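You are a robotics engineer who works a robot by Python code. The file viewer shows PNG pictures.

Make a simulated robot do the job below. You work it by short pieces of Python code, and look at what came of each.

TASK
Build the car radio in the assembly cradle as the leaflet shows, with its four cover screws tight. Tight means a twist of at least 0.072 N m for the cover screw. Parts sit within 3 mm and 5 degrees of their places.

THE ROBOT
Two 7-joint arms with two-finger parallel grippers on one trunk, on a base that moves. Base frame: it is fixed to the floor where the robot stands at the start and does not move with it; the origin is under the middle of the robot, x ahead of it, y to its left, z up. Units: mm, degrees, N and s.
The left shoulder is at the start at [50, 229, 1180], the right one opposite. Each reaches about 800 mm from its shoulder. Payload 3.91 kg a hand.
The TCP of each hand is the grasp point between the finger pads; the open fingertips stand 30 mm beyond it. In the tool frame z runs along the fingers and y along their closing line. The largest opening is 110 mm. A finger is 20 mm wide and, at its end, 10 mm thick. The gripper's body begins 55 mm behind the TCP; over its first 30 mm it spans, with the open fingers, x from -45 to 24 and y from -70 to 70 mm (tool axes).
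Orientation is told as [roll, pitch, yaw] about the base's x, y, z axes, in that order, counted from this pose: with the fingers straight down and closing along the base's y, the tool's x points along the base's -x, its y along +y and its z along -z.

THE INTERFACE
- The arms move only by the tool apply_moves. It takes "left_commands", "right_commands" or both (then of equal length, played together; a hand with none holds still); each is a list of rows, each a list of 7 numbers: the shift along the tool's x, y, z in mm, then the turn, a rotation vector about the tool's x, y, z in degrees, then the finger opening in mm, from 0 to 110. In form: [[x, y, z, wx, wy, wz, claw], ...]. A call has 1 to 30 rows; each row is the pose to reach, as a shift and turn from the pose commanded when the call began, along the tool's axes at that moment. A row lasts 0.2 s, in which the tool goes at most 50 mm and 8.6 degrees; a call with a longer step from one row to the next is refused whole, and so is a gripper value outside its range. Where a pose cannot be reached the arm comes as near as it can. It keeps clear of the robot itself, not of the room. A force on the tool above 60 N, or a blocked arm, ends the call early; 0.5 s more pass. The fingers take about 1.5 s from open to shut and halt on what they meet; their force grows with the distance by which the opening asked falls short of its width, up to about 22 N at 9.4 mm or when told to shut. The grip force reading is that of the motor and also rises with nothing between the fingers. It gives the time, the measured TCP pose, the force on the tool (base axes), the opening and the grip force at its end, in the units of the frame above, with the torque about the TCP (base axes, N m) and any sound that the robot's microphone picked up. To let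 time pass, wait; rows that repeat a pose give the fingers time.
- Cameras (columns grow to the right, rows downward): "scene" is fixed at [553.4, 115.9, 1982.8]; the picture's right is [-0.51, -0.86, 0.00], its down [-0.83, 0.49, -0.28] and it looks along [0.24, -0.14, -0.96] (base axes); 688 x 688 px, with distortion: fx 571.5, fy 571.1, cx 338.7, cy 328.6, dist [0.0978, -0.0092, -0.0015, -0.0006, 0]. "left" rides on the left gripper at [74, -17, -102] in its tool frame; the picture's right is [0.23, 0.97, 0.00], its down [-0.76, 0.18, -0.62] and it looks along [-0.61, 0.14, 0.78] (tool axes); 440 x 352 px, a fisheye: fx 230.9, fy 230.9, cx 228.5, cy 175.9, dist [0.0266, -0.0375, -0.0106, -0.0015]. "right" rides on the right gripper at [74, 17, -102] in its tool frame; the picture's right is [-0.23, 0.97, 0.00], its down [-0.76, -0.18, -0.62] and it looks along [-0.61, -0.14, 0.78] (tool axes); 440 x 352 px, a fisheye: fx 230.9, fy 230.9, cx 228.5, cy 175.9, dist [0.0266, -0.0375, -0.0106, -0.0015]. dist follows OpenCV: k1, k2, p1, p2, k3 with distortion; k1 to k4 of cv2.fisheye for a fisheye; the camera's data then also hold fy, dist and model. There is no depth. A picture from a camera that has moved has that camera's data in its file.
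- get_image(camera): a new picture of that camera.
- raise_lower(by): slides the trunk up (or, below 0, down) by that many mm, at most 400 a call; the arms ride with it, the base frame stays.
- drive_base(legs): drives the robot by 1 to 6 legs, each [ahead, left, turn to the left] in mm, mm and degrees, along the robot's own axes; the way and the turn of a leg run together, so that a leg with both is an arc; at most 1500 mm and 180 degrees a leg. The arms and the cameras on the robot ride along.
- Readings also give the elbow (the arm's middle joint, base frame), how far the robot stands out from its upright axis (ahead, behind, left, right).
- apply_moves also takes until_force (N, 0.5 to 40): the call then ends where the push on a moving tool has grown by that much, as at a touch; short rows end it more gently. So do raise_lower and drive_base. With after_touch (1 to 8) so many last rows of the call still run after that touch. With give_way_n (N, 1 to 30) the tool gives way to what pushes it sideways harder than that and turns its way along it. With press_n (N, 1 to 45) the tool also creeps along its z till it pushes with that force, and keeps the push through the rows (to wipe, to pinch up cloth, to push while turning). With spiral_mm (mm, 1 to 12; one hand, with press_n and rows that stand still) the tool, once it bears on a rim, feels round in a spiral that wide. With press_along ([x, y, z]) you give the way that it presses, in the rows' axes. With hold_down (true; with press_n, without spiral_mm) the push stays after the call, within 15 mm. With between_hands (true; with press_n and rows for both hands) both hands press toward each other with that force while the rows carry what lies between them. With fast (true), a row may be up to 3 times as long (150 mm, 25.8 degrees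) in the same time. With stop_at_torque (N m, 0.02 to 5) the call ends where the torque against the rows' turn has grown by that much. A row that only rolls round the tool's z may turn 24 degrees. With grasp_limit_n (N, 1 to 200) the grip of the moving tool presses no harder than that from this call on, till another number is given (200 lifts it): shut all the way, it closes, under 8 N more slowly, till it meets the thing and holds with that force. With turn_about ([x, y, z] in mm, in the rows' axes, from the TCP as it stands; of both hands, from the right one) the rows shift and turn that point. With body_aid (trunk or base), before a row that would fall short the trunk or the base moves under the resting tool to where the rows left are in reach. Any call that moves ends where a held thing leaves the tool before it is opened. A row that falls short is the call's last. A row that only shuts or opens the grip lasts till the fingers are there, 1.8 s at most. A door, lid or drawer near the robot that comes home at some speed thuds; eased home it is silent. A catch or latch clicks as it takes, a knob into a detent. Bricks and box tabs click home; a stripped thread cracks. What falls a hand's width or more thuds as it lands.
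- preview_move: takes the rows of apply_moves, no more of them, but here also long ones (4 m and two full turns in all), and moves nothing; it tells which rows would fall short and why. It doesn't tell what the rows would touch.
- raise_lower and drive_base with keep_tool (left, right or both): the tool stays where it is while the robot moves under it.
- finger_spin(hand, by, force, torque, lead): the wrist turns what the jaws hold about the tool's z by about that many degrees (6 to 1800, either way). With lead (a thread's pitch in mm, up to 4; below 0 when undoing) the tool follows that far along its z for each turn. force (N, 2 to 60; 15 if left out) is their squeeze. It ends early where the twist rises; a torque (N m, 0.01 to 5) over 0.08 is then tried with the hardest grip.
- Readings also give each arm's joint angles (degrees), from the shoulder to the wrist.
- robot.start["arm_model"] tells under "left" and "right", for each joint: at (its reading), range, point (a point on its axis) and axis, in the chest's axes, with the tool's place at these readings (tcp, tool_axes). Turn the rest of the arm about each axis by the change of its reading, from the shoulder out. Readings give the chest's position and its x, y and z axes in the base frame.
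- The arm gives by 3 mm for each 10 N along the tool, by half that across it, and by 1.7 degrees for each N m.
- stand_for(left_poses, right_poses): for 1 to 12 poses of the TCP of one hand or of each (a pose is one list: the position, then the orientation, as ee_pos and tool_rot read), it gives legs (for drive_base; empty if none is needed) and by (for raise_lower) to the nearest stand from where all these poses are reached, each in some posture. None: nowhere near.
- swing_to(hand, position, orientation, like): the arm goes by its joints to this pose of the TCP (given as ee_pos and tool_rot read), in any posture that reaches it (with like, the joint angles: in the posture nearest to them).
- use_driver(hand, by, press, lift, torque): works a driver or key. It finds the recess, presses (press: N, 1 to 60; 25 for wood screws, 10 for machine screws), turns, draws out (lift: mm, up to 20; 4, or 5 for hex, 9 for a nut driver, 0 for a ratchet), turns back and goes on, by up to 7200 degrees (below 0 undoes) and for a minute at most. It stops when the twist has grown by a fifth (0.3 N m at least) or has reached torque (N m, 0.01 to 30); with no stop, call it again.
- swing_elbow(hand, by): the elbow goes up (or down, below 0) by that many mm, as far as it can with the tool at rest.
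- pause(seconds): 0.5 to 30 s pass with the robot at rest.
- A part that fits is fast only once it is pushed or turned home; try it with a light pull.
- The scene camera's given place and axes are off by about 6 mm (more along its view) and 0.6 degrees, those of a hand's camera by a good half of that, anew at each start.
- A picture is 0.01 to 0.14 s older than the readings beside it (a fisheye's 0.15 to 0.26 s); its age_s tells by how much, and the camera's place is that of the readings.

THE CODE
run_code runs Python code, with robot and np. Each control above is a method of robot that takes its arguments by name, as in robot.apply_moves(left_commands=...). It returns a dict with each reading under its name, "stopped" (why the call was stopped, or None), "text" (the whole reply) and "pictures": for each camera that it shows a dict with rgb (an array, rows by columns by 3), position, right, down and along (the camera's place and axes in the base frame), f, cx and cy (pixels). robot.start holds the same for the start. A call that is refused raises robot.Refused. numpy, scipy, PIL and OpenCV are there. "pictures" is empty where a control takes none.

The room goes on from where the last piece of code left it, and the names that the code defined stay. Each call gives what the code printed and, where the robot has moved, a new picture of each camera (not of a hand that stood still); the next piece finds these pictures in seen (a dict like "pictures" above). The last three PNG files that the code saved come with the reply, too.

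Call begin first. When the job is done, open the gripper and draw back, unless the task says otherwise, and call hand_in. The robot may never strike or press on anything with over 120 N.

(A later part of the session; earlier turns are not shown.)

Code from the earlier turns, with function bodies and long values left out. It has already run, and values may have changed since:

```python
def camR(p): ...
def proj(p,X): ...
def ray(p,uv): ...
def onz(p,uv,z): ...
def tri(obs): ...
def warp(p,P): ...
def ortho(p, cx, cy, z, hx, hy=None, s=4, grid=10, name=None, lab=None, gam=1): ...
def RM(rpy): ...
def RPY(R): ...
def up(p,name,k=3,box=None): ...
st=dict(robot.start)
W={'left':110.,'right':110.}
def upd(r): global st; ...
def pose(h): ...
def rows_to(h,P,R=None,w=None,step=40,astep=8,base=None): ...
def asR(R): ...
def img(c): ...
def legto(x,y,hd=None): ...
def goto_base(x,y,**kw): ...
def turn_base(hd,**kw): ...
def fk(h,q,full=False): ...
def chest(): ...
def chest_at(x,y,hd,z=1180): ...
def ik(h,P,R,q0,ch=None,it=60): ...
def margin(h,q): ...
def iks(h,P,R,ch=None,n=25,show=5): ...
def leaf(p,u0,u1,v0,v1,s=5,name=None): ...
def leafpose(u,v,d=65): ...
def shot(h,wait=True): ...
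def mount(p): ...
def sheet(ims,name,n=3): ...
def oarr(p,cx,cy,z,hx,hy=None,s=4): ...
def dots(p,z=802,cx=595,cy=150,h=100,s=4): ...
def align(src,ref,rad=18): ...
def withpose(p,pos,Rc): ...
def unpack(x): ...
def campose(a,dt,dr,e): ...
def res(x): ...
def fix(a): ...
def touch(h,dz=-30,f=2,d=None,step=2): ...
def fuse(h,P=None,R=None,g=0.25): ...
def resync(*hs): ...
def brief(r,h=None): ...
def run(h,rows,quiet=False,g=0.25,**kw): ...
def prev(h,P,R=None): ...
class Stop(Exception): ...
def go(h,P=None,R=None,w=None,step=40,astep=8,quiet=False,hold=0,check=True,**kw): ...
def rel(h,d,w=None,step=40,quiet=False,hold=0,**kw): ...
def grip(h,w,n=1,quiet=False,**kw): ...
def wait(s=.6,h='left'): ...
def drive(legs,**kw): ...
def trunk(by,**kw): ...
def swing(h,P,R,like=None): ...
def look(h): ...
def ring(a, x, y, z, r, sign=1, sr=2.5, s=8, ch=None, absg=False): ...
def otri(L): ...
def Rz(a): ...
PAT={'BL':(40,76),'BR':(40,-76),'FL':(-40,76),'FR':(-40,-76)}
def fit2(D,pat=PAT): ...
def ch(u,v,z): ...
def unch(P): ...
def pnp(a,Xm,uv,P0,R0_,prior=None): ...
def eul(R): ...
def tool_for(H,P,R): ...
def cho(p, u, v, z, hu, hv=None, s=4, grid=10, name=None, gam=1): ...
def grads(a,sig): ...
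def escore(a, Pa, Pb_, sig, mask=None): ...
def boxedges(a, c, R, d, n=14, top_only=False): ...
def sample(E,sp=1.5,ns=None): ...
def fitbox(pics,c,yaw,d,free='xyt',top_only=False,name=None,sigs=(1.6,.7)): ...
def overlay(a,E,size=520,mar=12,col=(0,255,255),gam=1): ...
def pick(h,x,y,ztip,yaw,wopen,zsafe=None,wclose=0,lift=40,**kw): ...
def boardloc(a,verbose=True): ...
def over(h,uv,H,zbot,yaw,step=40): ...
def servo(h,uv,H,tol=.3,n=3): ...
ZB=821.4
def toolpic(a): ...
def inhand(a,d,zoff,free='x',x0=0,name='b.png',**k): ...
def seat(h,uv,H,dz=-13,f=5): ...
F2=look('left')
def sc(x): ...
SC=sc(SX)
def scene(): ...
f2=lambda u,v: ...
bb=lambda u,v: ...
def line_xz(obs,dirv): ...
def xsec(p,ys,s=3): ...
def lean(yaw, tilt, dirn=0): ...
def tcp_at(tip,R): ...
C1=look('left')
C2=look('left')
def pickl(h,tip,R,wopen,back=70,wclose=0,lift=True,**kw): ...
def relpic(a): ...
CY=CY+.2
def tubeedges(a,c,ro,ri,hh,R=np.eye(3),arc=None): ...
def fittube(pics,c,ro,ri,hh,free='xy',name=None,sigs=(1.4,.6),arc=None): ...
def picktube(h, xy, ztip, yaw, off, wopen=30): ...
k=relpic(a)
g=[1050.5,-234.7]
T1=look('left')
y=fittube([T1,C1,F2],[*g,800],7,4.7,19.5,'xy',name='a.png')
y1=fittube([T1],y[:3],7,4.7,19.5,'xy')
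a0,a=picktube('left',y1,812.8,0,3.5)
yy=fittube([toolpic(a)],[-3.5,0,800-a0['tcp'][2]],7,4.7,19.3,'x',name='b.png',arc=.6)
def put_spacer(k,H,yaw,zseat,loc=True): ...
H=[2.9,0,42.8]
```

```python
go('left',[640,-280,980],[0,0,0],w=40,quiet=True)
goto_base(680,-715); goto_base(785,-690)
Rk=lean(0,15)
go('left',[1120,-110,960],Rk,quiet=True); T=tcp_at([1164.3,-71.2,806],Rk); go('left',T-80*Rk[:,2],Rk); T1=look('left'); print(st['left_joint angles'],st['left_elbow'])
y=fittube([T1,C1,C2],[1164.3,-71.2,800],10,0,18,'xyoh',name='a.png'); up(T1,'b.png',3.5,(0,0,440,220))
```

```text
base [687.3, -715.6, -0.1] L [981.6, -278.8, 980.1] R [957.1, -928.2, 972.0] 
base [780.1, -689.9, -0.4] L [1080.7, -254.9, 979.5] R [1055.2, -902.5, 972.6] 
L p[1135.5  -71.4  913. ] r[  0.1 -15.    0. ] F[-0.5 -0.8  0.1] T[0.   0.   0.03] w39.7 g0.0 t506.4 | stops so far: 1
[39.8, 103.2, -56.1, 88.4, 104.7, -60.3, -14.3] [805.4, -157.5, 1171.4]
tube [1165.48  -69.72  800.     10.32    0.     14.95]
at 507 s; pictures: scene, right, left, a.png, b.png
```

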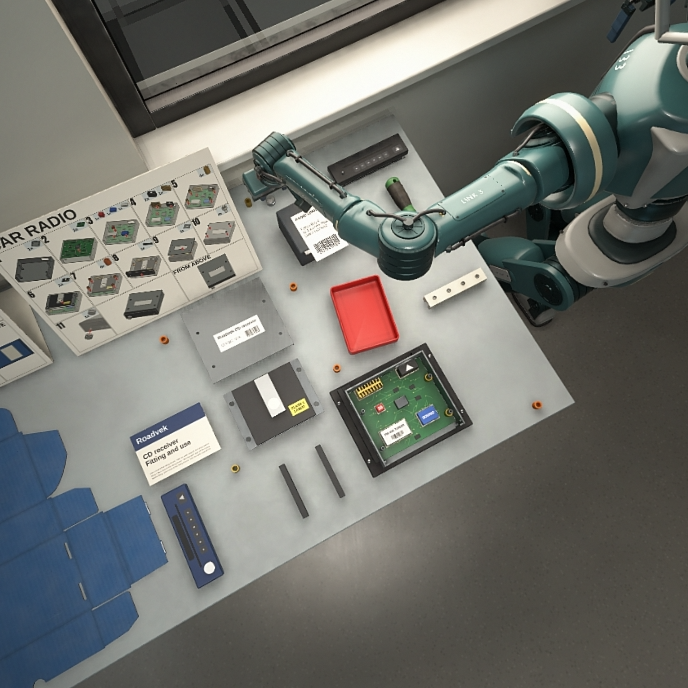

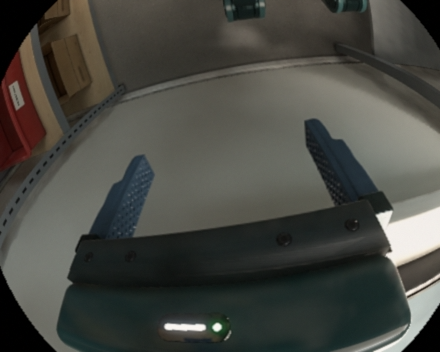

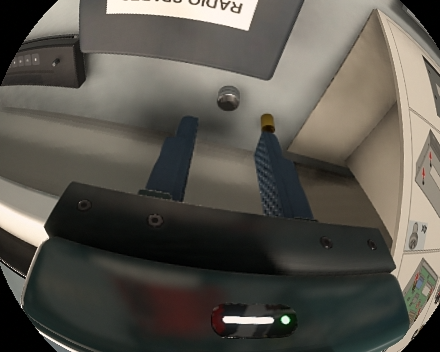

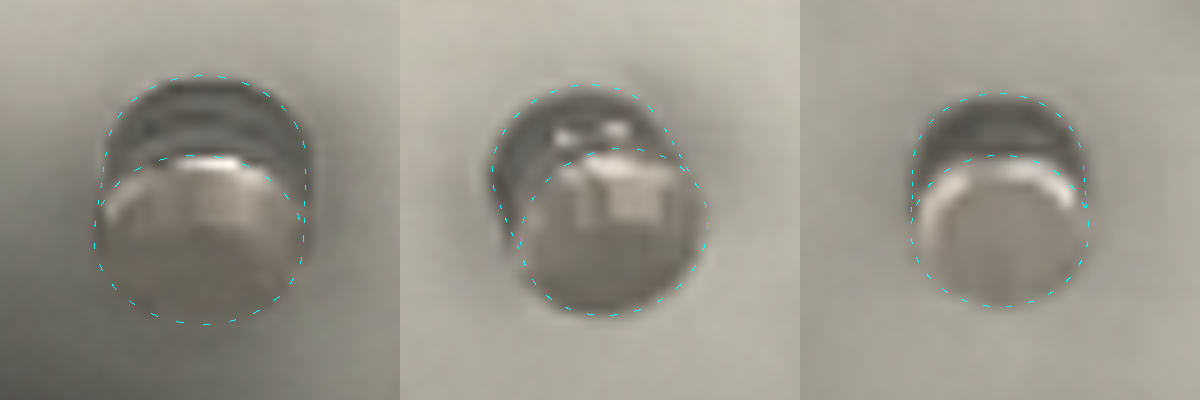

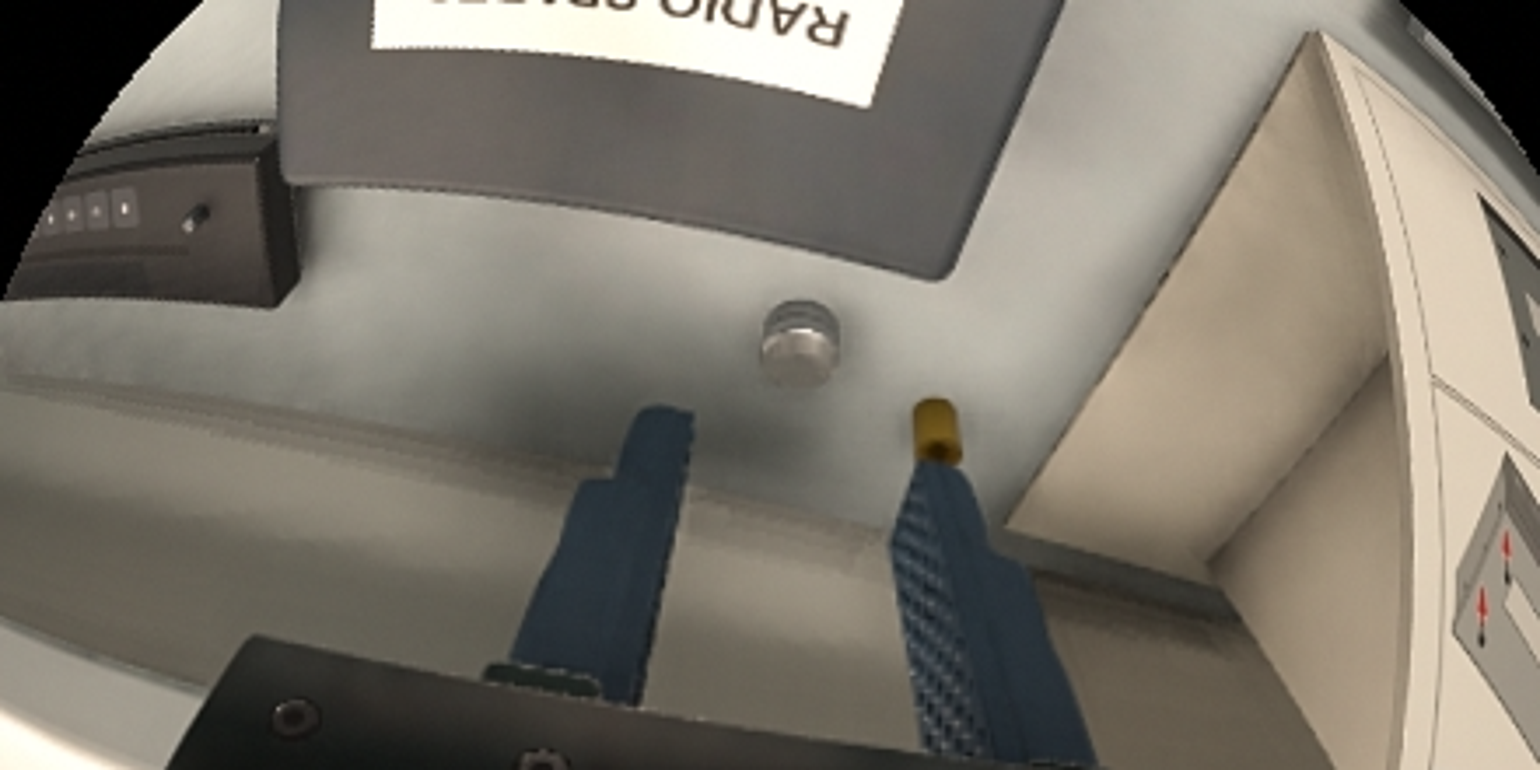

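```python
a0,a=pickl('left',[1166,-69.8,805.5],Rk,34,back=85)
T=tcp_at([1058,-238,805.5],Rk)
go('left',[1120,-110,955],Rk,quiet=True); go('left',[T[0],T[1]-5,955],Rk,quiet=True); go('left',T+[0,0,10],Rk,step=25,quiet=True)
r=rel('left',[0,0,-15],step=1.5,until_force=2.5); print(a0['tcp'][2])
grip('left',36); rel('left',[-8,0,60],step=20,quiet=True); a=look('left')
yk=fittube([a],[1058,-238,800],10.3,0,15,'xy',name='a.png')
```

```text
L p[1158.   -70.4  835.9] r[  0.1 -15.    0. ] F[ 0.1  0.3 -0.2] T[-0.02 -0.01  0.03] w33.8 g0.0 t512.7 | stops so far: 1
L p[1158.   -70.3  836. ] r[  0.1 -15.1   0. ] F[-0.4 -0.3 -0.6] T[-0.01 -0.01  0.  ] w20.2 g21.4 t513.2 | stops so far: 1
L p[1135.9  -69.2  916.4] r[  0.1 -15.    0. ] F[-0.3  0.8  0.3] T[-0.04  0.    0.03] w20.1 g22.0 t516.2 | stops so far: 1
L p[1050.4 -238.3  836. ] r[  0.1 -15.    0. ] F[ 0.   0.  -0.1] T[-0.03 -0.01  0.  ] w20.1 g21.6 t522.7 | stops so far: 1 / stopped in row 10 (left hand): the force on the tool changed by as much as was asked
835.8277551688453
L p[1049.3 -237.6  834.1] r[  0.1 -15.    0. ] F[-0.5  0.1 -0.1] T[0.01 0.02 0.  ] w36.2 g0.2 t523.4 | stops so far: 1
tube [1058.   -236.78  800.     10.3     0.     15.  ]
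at 525 s; pictures: scene, left, a.png
```

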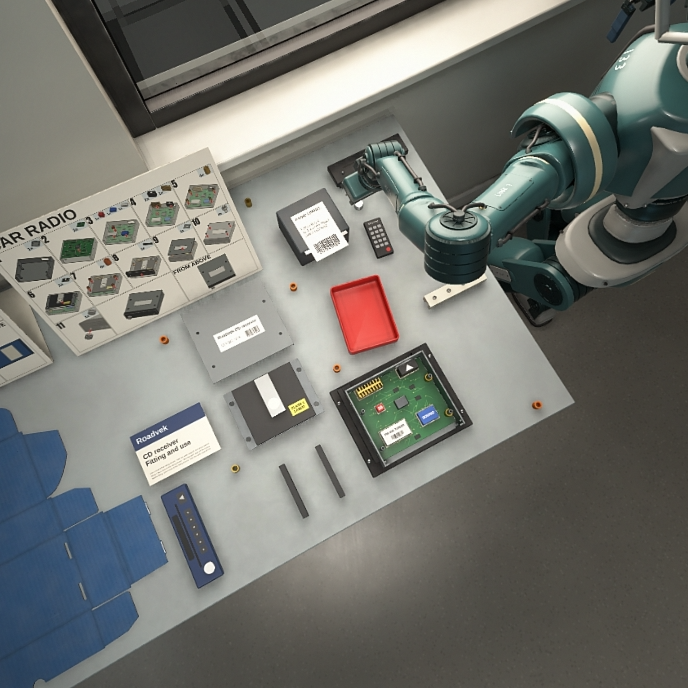

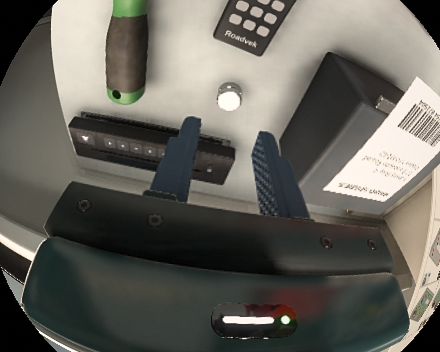

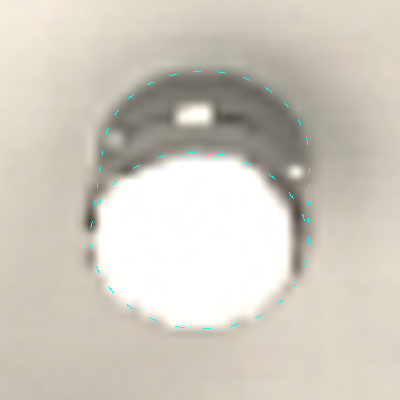

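```python
Rb_=lean(0,19); T=tcp_at([1183.5,-62,805.5],Rb_); z=Rb_[:,2]
go('left',[1060,-230,960],Rk,quiet=True); go('left',[1110,-90,965],Rb_,w=96,quiet=True); go('left',T-100*z,Rb_,step=15); T1=look('left')
y=fittube([T1,C1,C2],[1184,-25,800],7,4.7,19.5,'xy',name='a.png')
r=go('left',T-45*z,Rb_,step=4,until_force=3); a=look('left'); up(a,'b.png',3.5,(0,0,440,220)); print(st['left_joint angles'],st['left_elbow'])
```

```text
L p[1142.7  -60.4  925.4] r[ -0.2 -18.9  -0.2] F[-0.1  0.1  0.4] T[-0.01  0.03  0.02] w95.4 g0.1 t528.5 | stops so far: 1
tube [1184.68  -24.05  800.      7.      4.7    19.5 ]
L p[1159.   -62.7  874.6] r[ -0.2 -18.9  -0.2] F[ 0.3 -0.7 -0.1] T[0.   0.   0.01] w95.4 g0.0 t532.2 | stops so far: 1
[38.8, 97.9, -58.7, 82.9, 105.0, -53.2, -17.3] [826.6, -152.0, 1149.0]
at 533 s; pictures: scene, left, a.png, b.png
```

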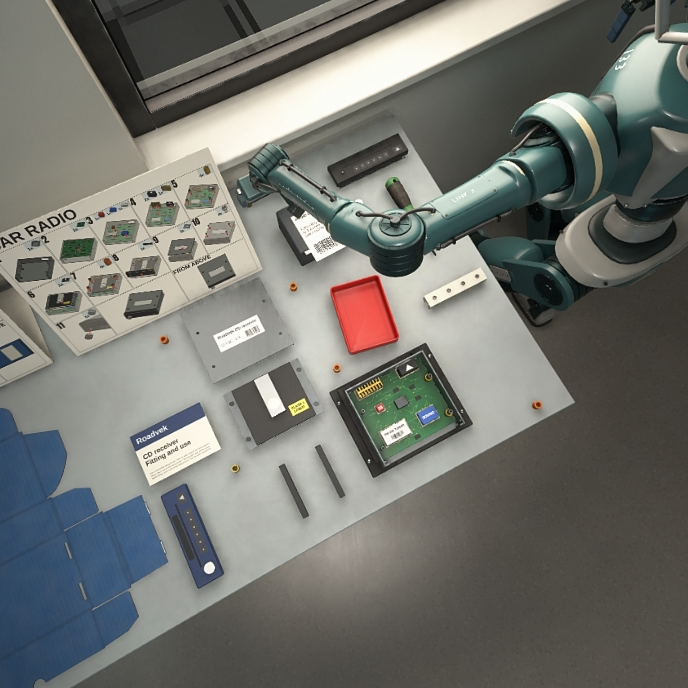

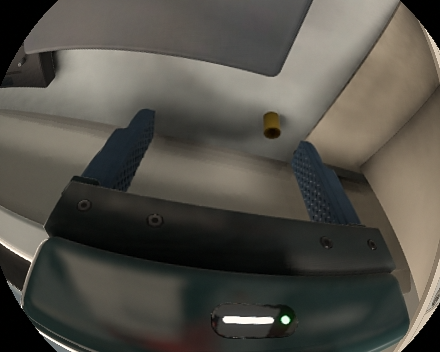

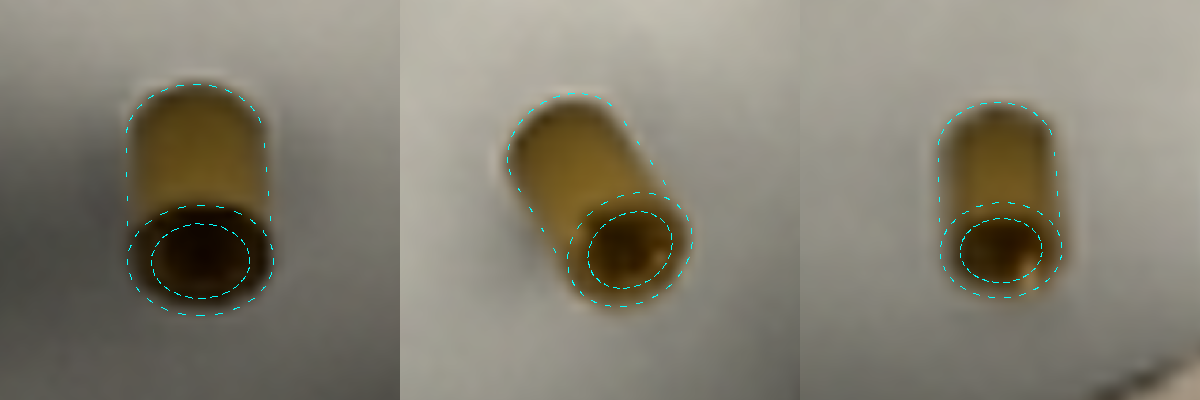

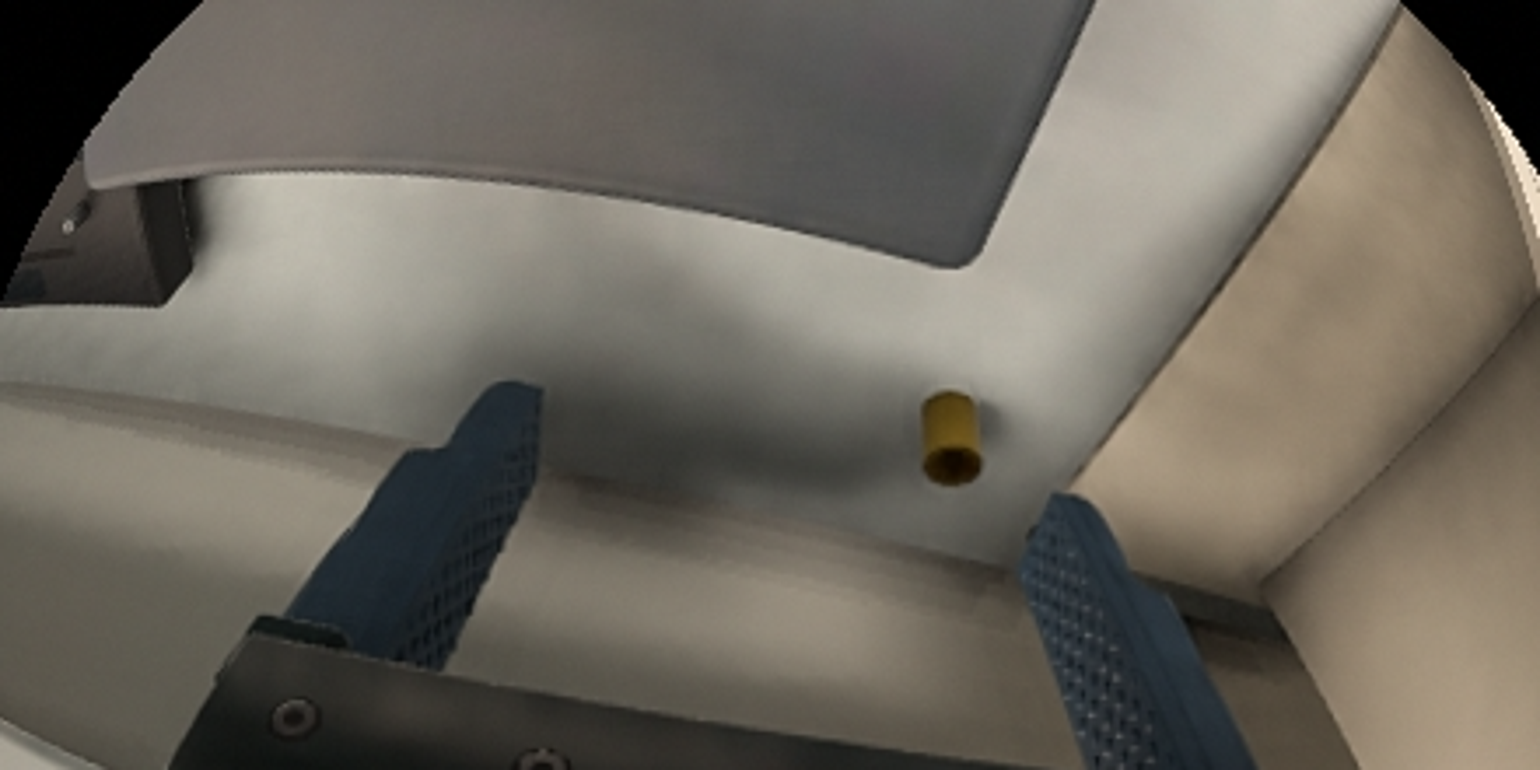

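```python
grip('left',102,quiet=True)
T=tcp_at([1185.5,-62,805.5],Rb_)
r=go('left',T,Rb_,step=2.5,until_force=3)
if not r['stopped']:
    run('left',[[0,0,0,0,0,0,w] for w in np.arange(98,55,-3.5)]); W['left']=56
    a=look('left'); up(a,'b.png',3.5,(0,0,440,220))
```

```text
L p[1176.   -62.9  834.3] r[ -0.2 -19.1   0.1] F[ 0.6  0.  -0.8] T[0.   0.01 0.02] w102.5 g0.2 t537.5 | stops so far: 1
L p[1175.8  -62.9  834.2] r[ -0.2 -19.1   0.1] F[-0.5 -1.2  0.2] T[ 0.01  0.04 -0.01] w55.5 g0.0 t540.7 | stops so far: 1
at 541 s; pictures: scene, left, b.png
```

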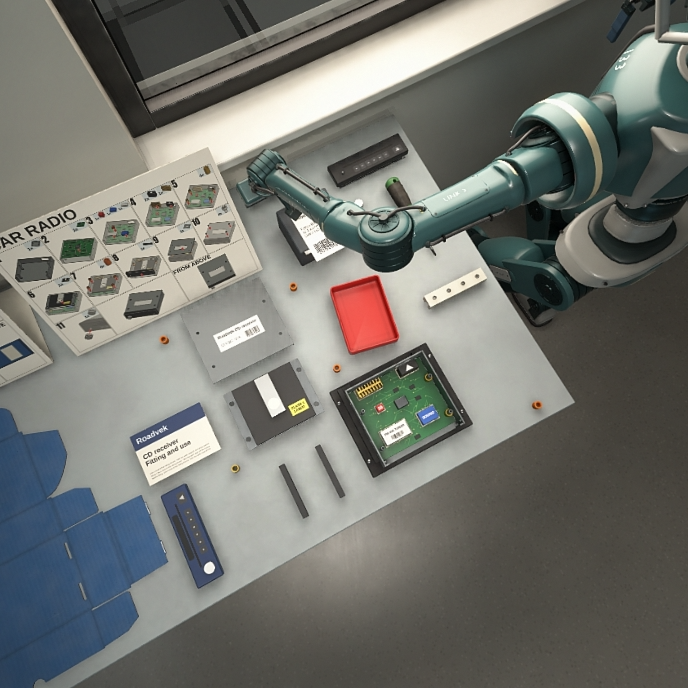

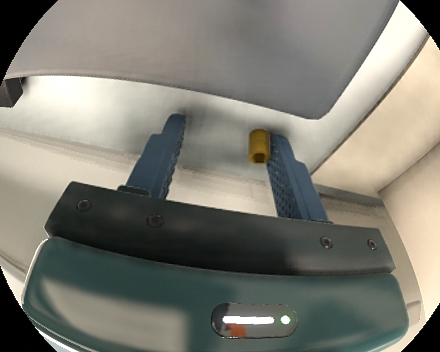

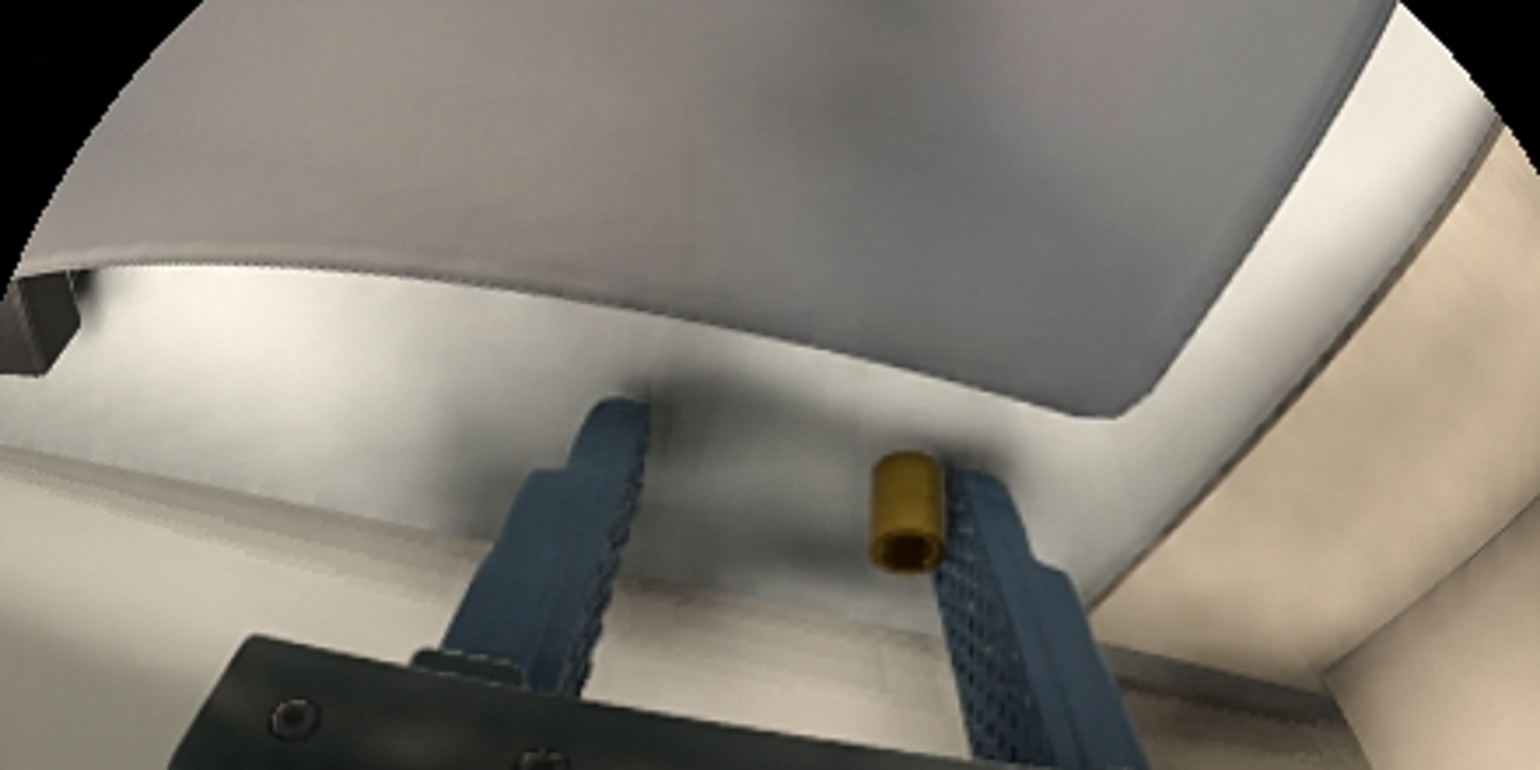

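```python
run('left',[[0,0,0,0,0,0,w] for w in np.arange(52,10,-3.5)],quiet=True); grip('left',0)
z=Rb_[:,2]; rel('left',-z*8,step=4,quiet=True); rel('left',-z*100+[0,-10,0],step=12); a=look('left'); up(a,'b.png',6,(150,70,310,190))
go('left',[1100,-130,965],Rb_,quiet=True); go('left',[1060,-250,965],Rb_,quiet=True)
goto_base(770,-722); goto_base(330,-715)
T=tcp_at([660,-260,805.5],Rb_)
go('left',T+[0,0,100],Rb_,quiet=True); go('left',T+[0,0,10],Rb_,step=25,quiet=True)
r=rel('left',[0,0,-15],step=1.5,until_force=2.5)
grip('left',32); rel('left',[-8,0,60],step=20,quiet=True); a=look('left')
yk=fittube([a],[659,-260,800],7,4.7,19.5,'xy',name='a.png')
```

```text
L p[1175.8  -62.9  834.2] r[ -0.2 -19.1   0.1] F[-0.4 -1.5  0.1] T[-0.02 -0.02 -0.01] w12.3 g21.7 t544.6 | stops so far: 1
L p[1140.6  -72.3  936.4] r[ -0.2 -19.1   0.1] F[-0.9 -0.5 -0.8] T[0.01 0.   0.02] w12.3 g21.9 t547.6 | stops so far: 1
base [770.0, -722.2, 0.1] L [1048.8, -281.1, 963.8] R [1044.4, -934.6, 972.2] 
base [329.1, -713.3, -0.1] L [606.2, -271.2, 964.9] R [604.2, -925.5, 971.9] 
L p[ 649.5 -261.6  833.2] r[  0.1 -18.8  -0.2] F[-0.6  0.3 -0.3] T[0.01 0.01 0.  ] w12.3 g21.9 t559.5 | stops so far: 1 / stopped in row 9 (left hand): the force on the tool changed by as much as was asked
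L p[ 652.3 -261.5  833.5] r[  0.1 -18.8  -0.2] F[-0.8  0.  -0.3] T[ 0.    0.02 -0.01] w32.3 g0.1 t560.2 | stops so far: 1
tube [ 658.88 -259.99  800.      7.      4.7    19.5 ]
at 562 s; pictures: scene, right, left, b.png, a.png
```

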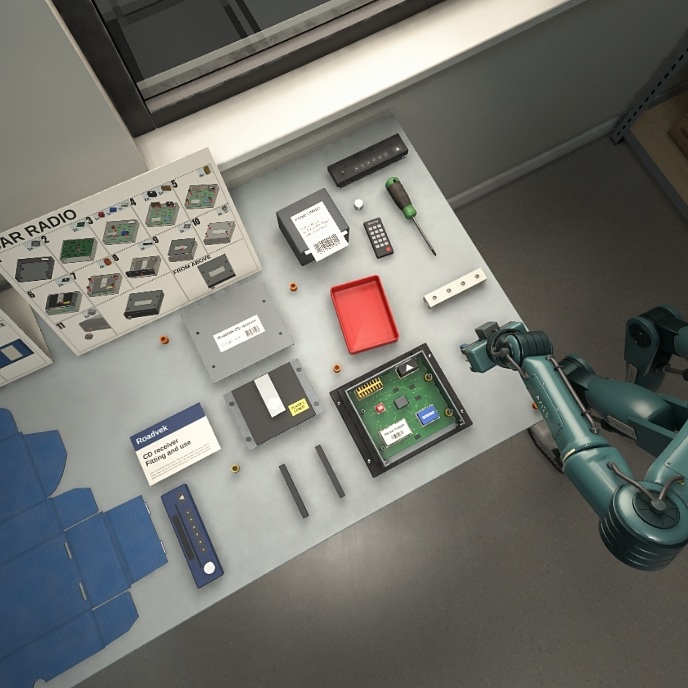

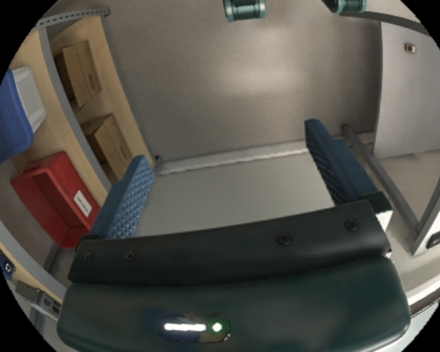

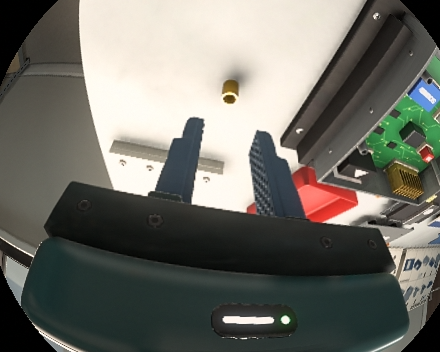

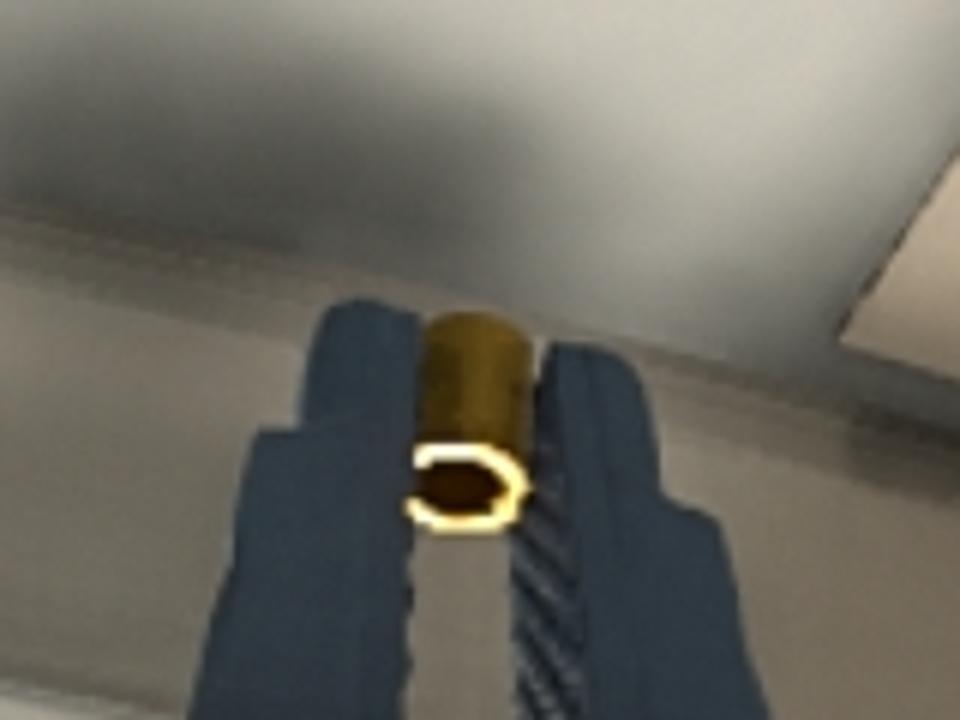

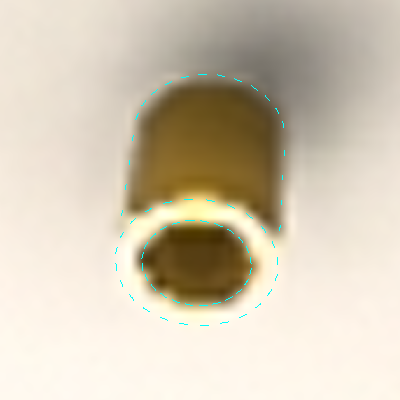

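```python
go('left',[659,-260,895],[0,0,-20],quiet=True); a=look('left'); y1=fittube([a],yk[:3],7,4.7,19.5,'xy')
a0,a=picktube('left',y1,812.8,-20,3.2)
yy=fittube([toolpic(a)],[-3.2,0,800-a0['tcp'][2]],7,4.7,19.3,'x',name='b.png',arc=.6); H=[-yy[0],0,-yy[2]]
go('left',[680,-320,970],[0,0,-20],quiet=True)
goto_base(170,-700); goto_base(185,-230)
print(st['left_joint angles'],st['left_elbow'])
go('left',[600,20,960],[0,0,CY-90],quiet=True)
put_spacer('BL',H,CY-90,ZB)
```

```text
tube [ 659.2  -260.86  800.      7.      4.7    19.5 ]
L p[ 661.4 -263.3  841.3] r[  0.2  -0.1 -20.1] F[ 0.4 -1.   0.6] T[-0.02 -0.01 -0.01] w30.2 g0.0 t566.9 | stops so far: 1
L p[ 661.3 -263.1  841.2] r[ -0.1  -0.2 -20. ] F[ 0.  -1.2 -0.3] T[-0.01  0.01 -0.01] w12.8 g21.8 t567.7 | stops so far: 1
L p[ 660.5 -261.9  883.4] r[ -0.1  -0.2 -20. ] F[ 0.3 -0.1 -0.2] T[-0.01  0.    0.01] w12.8 g22.4 t569.7 | stops so far: 1
tube [ -3.09   0.   -42.15   7.     4.7   19.3 ]
base [168.1, -700.2, 0.0] L [520.9, -306.0, 970.0] R [441.7, -912.5, 972.7] 
base [184.8, -225.4, -0.1] L [540.1, 166.5, 969.7] R [460.0, -440.4, 972.8] 
[39.6, 82.7, -28.7, 118.5, 90.4, -102.4, 12.8] [281.1, 309.5, 1097.5]
board n 20 off [-0.42 -0.53 -0.02] rot [-0.03  0.02  0.  ] rms 0.19
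err [  0.26   0.54 -43.92]
board n 18 off [-0.41 -0.54 -0.29] rot [-0.04  0.   -0.08] rms 0.16
err [  0.27   0.54 -44.3 ]
L p[648.1  -5.7 896.6] r[  0.    0.2 -92.8] F[-0.7 -0.7  0. ] T[-0.02  0.    0.01] w12.8 g22.3 t585.3 | stops so far: 1
L p[649.1  -5.5 863.3] r[  0.    0.2 -92.8] F[ 0.  -0.1 -0.7] T[-0.02 -0.01 -0.02] w12.8 g22.1 t589.9 | stops so far: 1 / stopped in row 19 (left hand): the force on the tool changed by as much as was asked
L p[649.1  -5.5 863.3] r[  0.    0.2 -92.8] F[ 0.1 -0.1  0.1] T[-0.01  0.   -0.06] w12.8 g21.8 t590.5 | stops so far: 1
bottom at 821.1169632184933
L p[649.1  -5.4 863.3] r[  0.    0.2 -92.8] F[ 0.1 -0.2 -0.5] T[-0.01  0.   -0.04] w20.0 g0.1 t591.6 | stops so far: 1
at 593 s; pictures: scene, right, left, b.png, c.png
```

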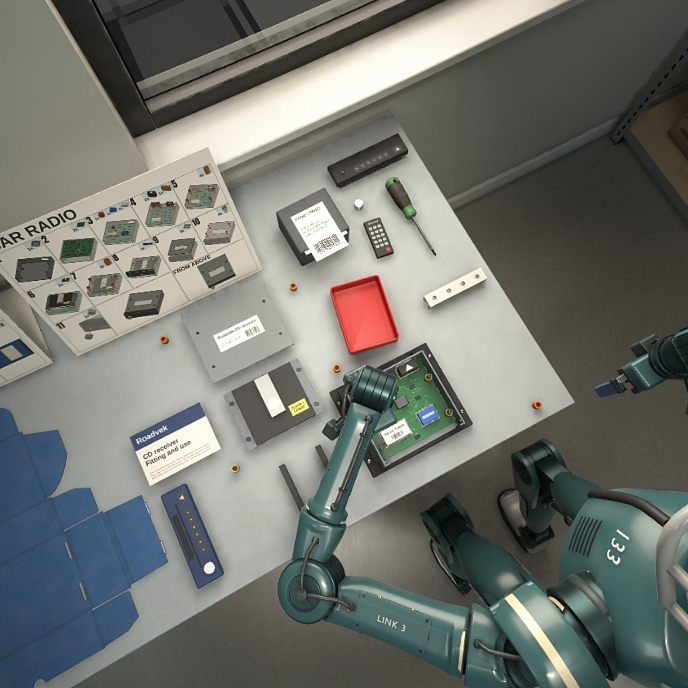

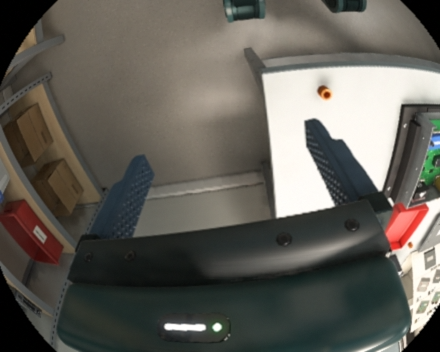

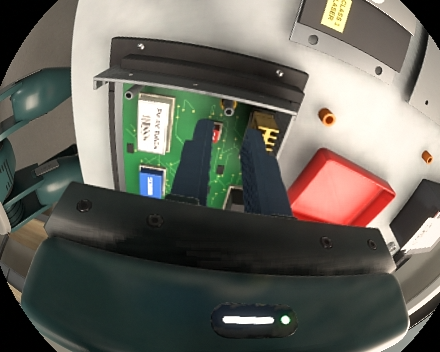

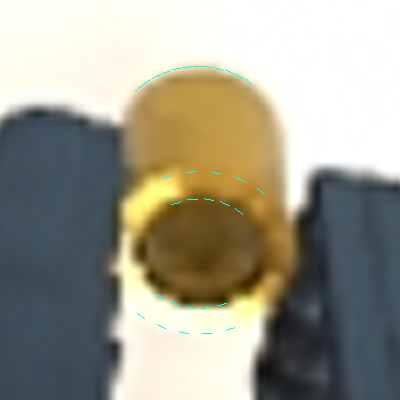

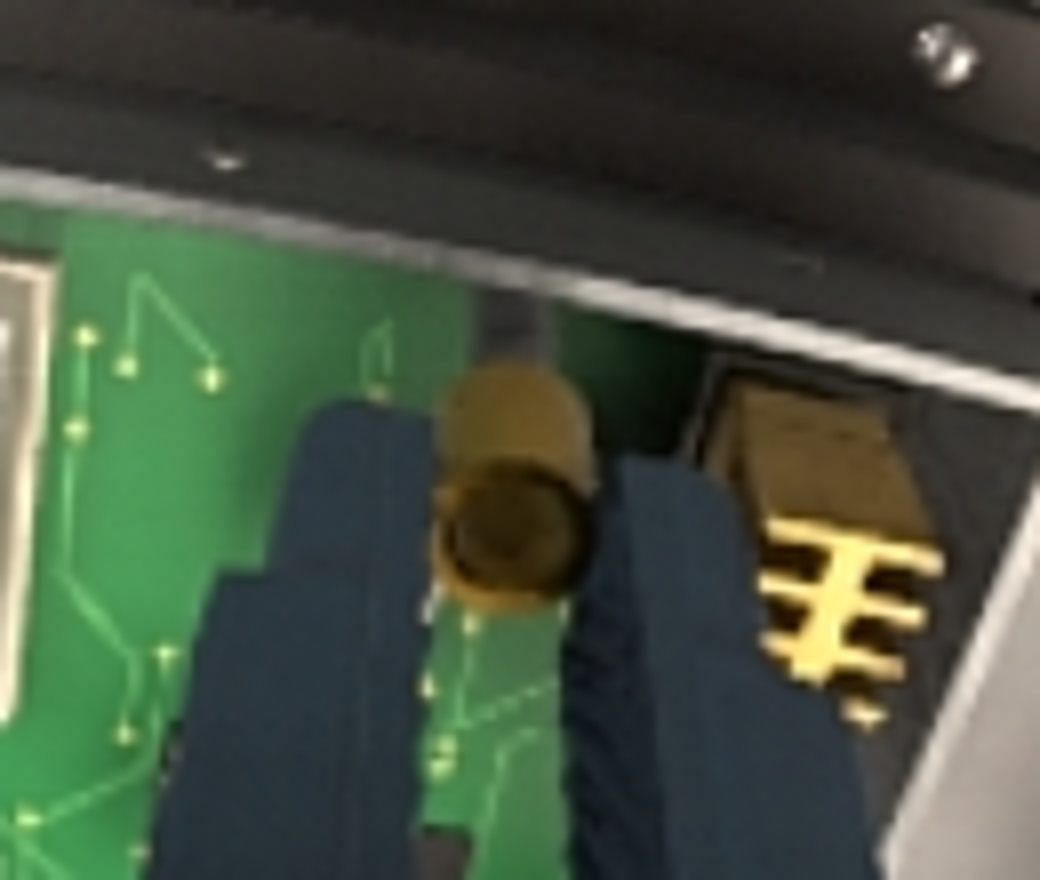

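```python
go('left',[620,20,960],[0,0,-30],w=40,quiet=True); goto_base(195,-70)
g=onz(SC,(235,467.6),819.5); print(g)
go('left',[g[0],g[1],940],[0,0,0],quiet=True); go('left',[g[0],g[1],890],[0,0,0],quiet=True); a=look('left'); y1=fittube([a],[g[0],g[1],800],7,4.7,19.5,'xy',name='a.png',sigs=(2.2,1.2,.6))
```

```text
base [195.4, -73.3, -0.1] L [629.6, 175.6, 958.9] R [470.6, -284.7, 972.0] 
[682.44 266.84 819.5 ]
tube [682.96 268.43 800.     7.     4.7   19.5 ]
at 600 s; pictures: scene, right, left, a.png
```

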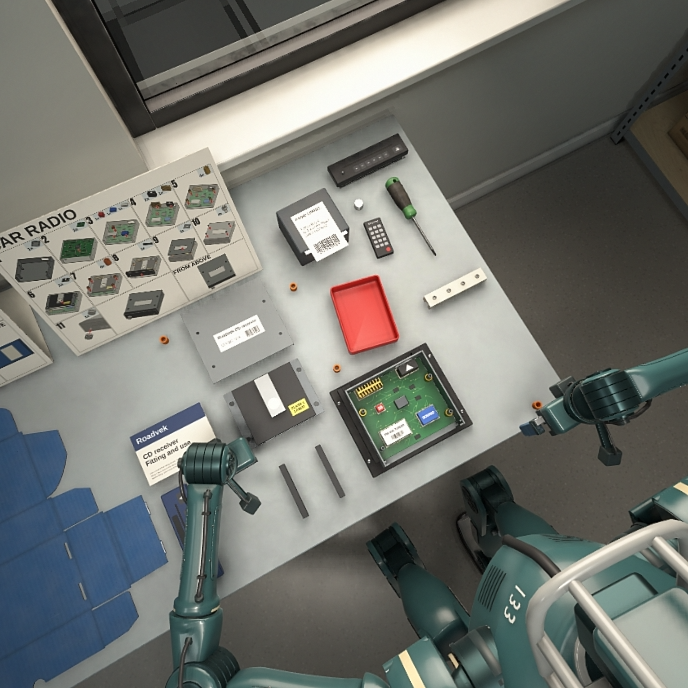

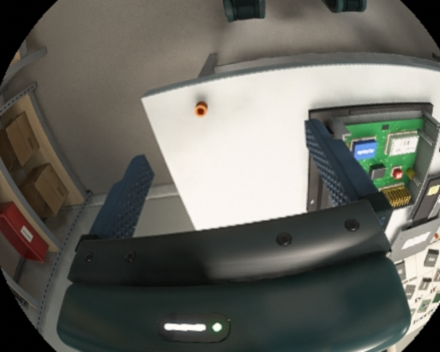

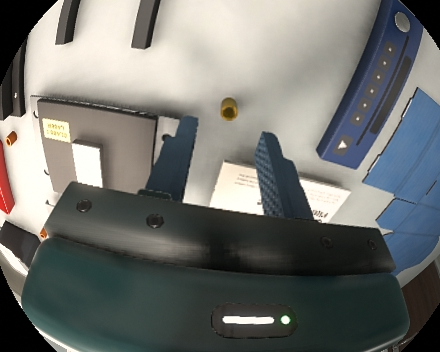

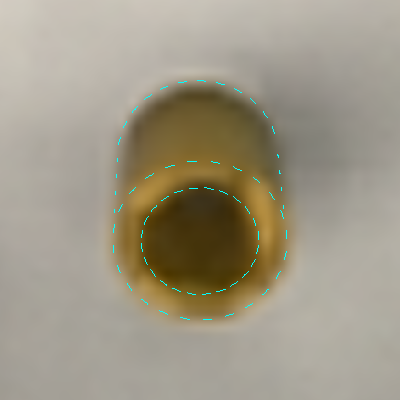

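```python
a0,a=picktube('left',y1,814.3,0,2.5)
yy=fittube([toolpic(a)],[-2.5,0,800-a0['tcp'][2]],7,4.7,19.3,'x',name='b.png',arc=.6); H=[-yy[0],0,-yy[2]]
rel('left',[0,0,60],quiet=True); go('left',[600,60,945],[0,0,CY-90],quiet=True)
put_spacer('FL',H,CY-90,ZB)
go('left',ch(0,0,930),[0,0,CY],w=110,quiet=True); grip('left',110,quiet=True); a=look('left'); up(a,'a.png',4,(60,0,400,210))
```

```text
L p[685.1 267.3 844.3] r[ 0.  -0.1  0. ] F[ 0.4 -1.2 -0.7] T[0.01 0.02 0.01] w29.8 g0.2 t602.8 | stops so far: 1
L p[685.3 267.4 844. ] r[ 0.  -0.1  0. ] F[0.4 1.  0.4] T[0.   0.01 0.  ] w12.7 g22.4 t603.6 | stops so far: 1
L p[683.7 268.5 884.5] r[ 0.  -0.1  0. ] F[-0.3 -0.8 -0.4] T[-0.01  0.01  0.  ] w12.7 g22.4 t606.2 | stops so far: 1
tube [ -1.76   0.   -44.44   7.     4.7   19.3 ]
board n 16 off [-0.38 -0.76  0.21] rot [-0.   -0.07 -0.03] rms 0.16
err [ -0.68  -1.19 -43.44]
board n 17 off [ 0.29 -0.35  0.9 ] rot [ 0.03 -0.    0.12] rms 0.21
err [  0.15  -0.1  -43.86]
L p[568.6  -2.6 899.3] r[  0.    0.1 -92.6] F[ 0.7  0.4 -0.1] T[ 0.03 -0.01 -0.03] w12.7 g22.2 t615.6 | stops so far: 1
L p[568.1  -1.3 865.4] r[  0.    0.1 -92.6] F[0.2 0.2 1.1] T[ 0.03 -0.01  0.  ] w12.7 g21.9 t620.2 | stops so far: 1 / stopped in row 19 (left hand): the force on the tool changed by as much as was asked
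L p[568.1  -1.5 865.4] r[  0.    0.1 -92.6] F[-0.3 -0.6  0.5] T[-0.04 -0.01  0.  ] w12.7 g22.1 t620.8 | stops so far: 1
bottom at 821.2916162200341
L p[568.1  -1.5 865.4] r[  0.    0.1 -92.6] F[0.  0.2 0.4] T[0.   0.01 0.02] w20.1 g0.0 t621.8 | stops so far: 1
at 627 s; pictures: scene, left, b.png, c.png, a.png
```

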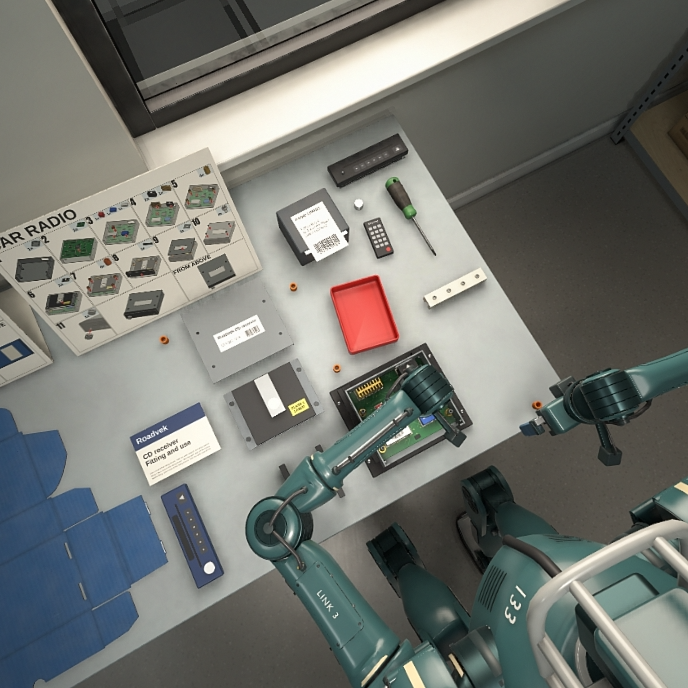

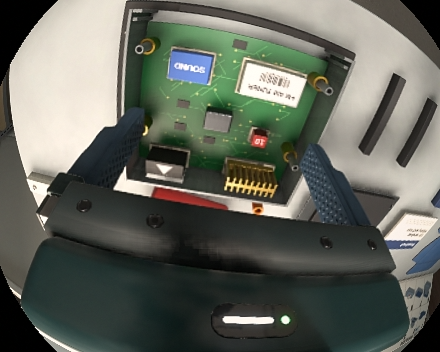

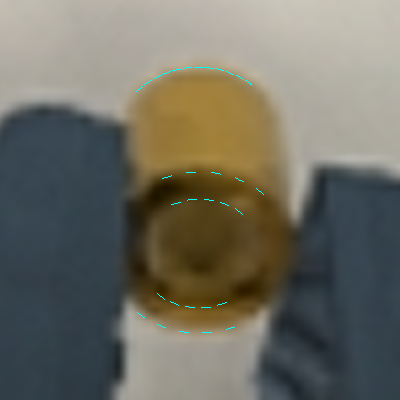

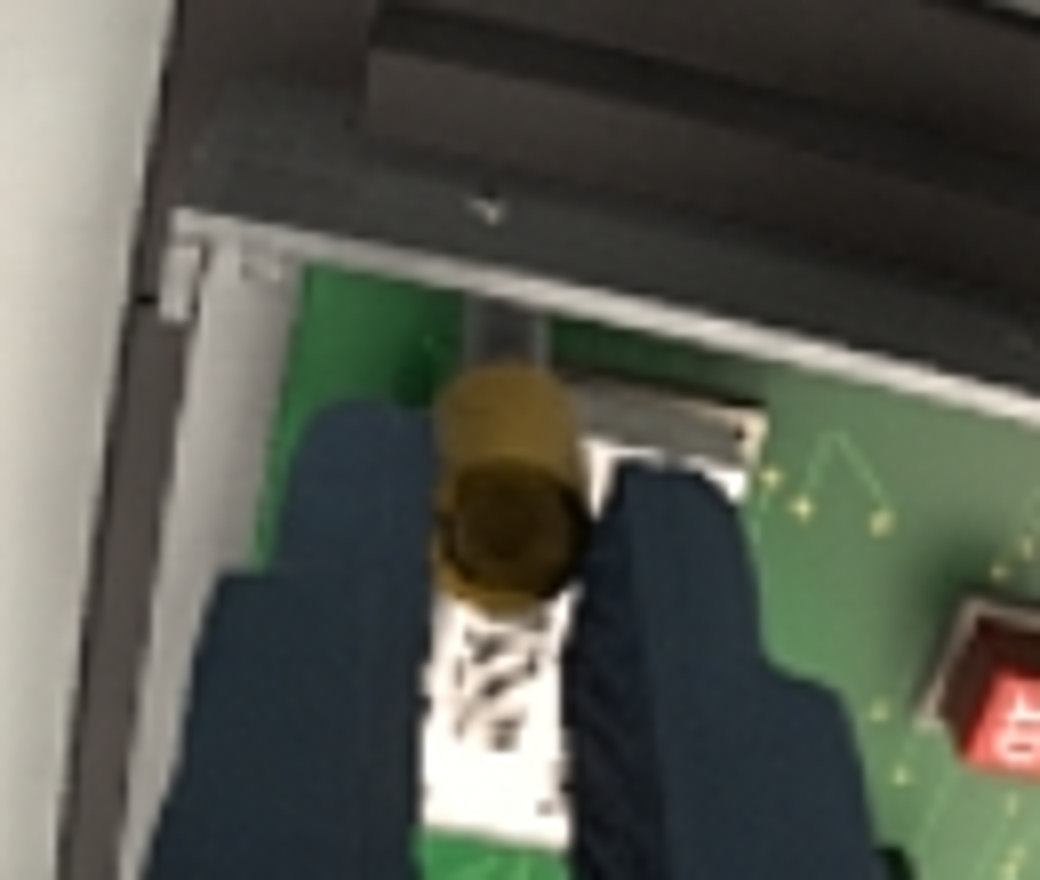

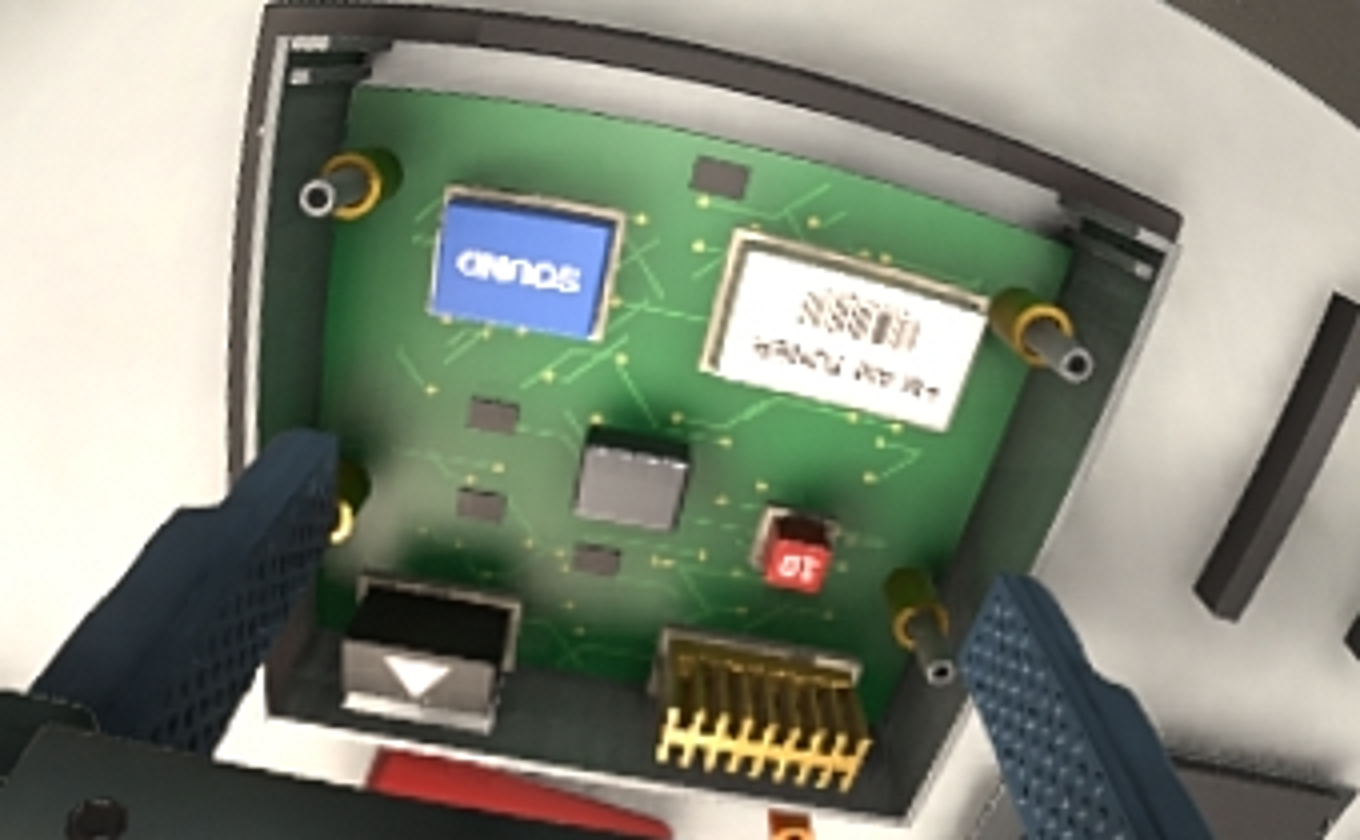

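```python
go('left',[600,20,960],[0,0,0],quiet=True); turn_base(-25); goto_base(212,-90)
go('left',[745,140,915],[0,0,0],quiet=True); D1=look('left'); print(st['left_joint angles'],st['left_elbow'])
go('left',[755,140,915],[0,0,90],quiet=True); D2=look('left')
go('left',[755,140,915],[0,0,0],quiet=True);go('left',[755,140,915],[0,0,-100],quiet=True); D3=look('left')
sheet([ortho(a,760,140,822,80,100,s=4,grid=10,gam=.8) for a in (D1,D2,D3)],'a.png',2)
```

```text
base [196.5, -71.6, -25.1] L [601.8, -159.4, 960.4] R [354.8, -381.2, 972.4] 
base [210.6, -92.9, -24.9] L [616.4, -177.7, 960.2] R [371.6, -399.3, 971.9] 
[70.9, 83.8, -72.4, 106.9, 87.8, -89.3, 48.0] [530.9, 350.2, 1110.7]
at 643 s; pictures: scene, right, left, a.png
```

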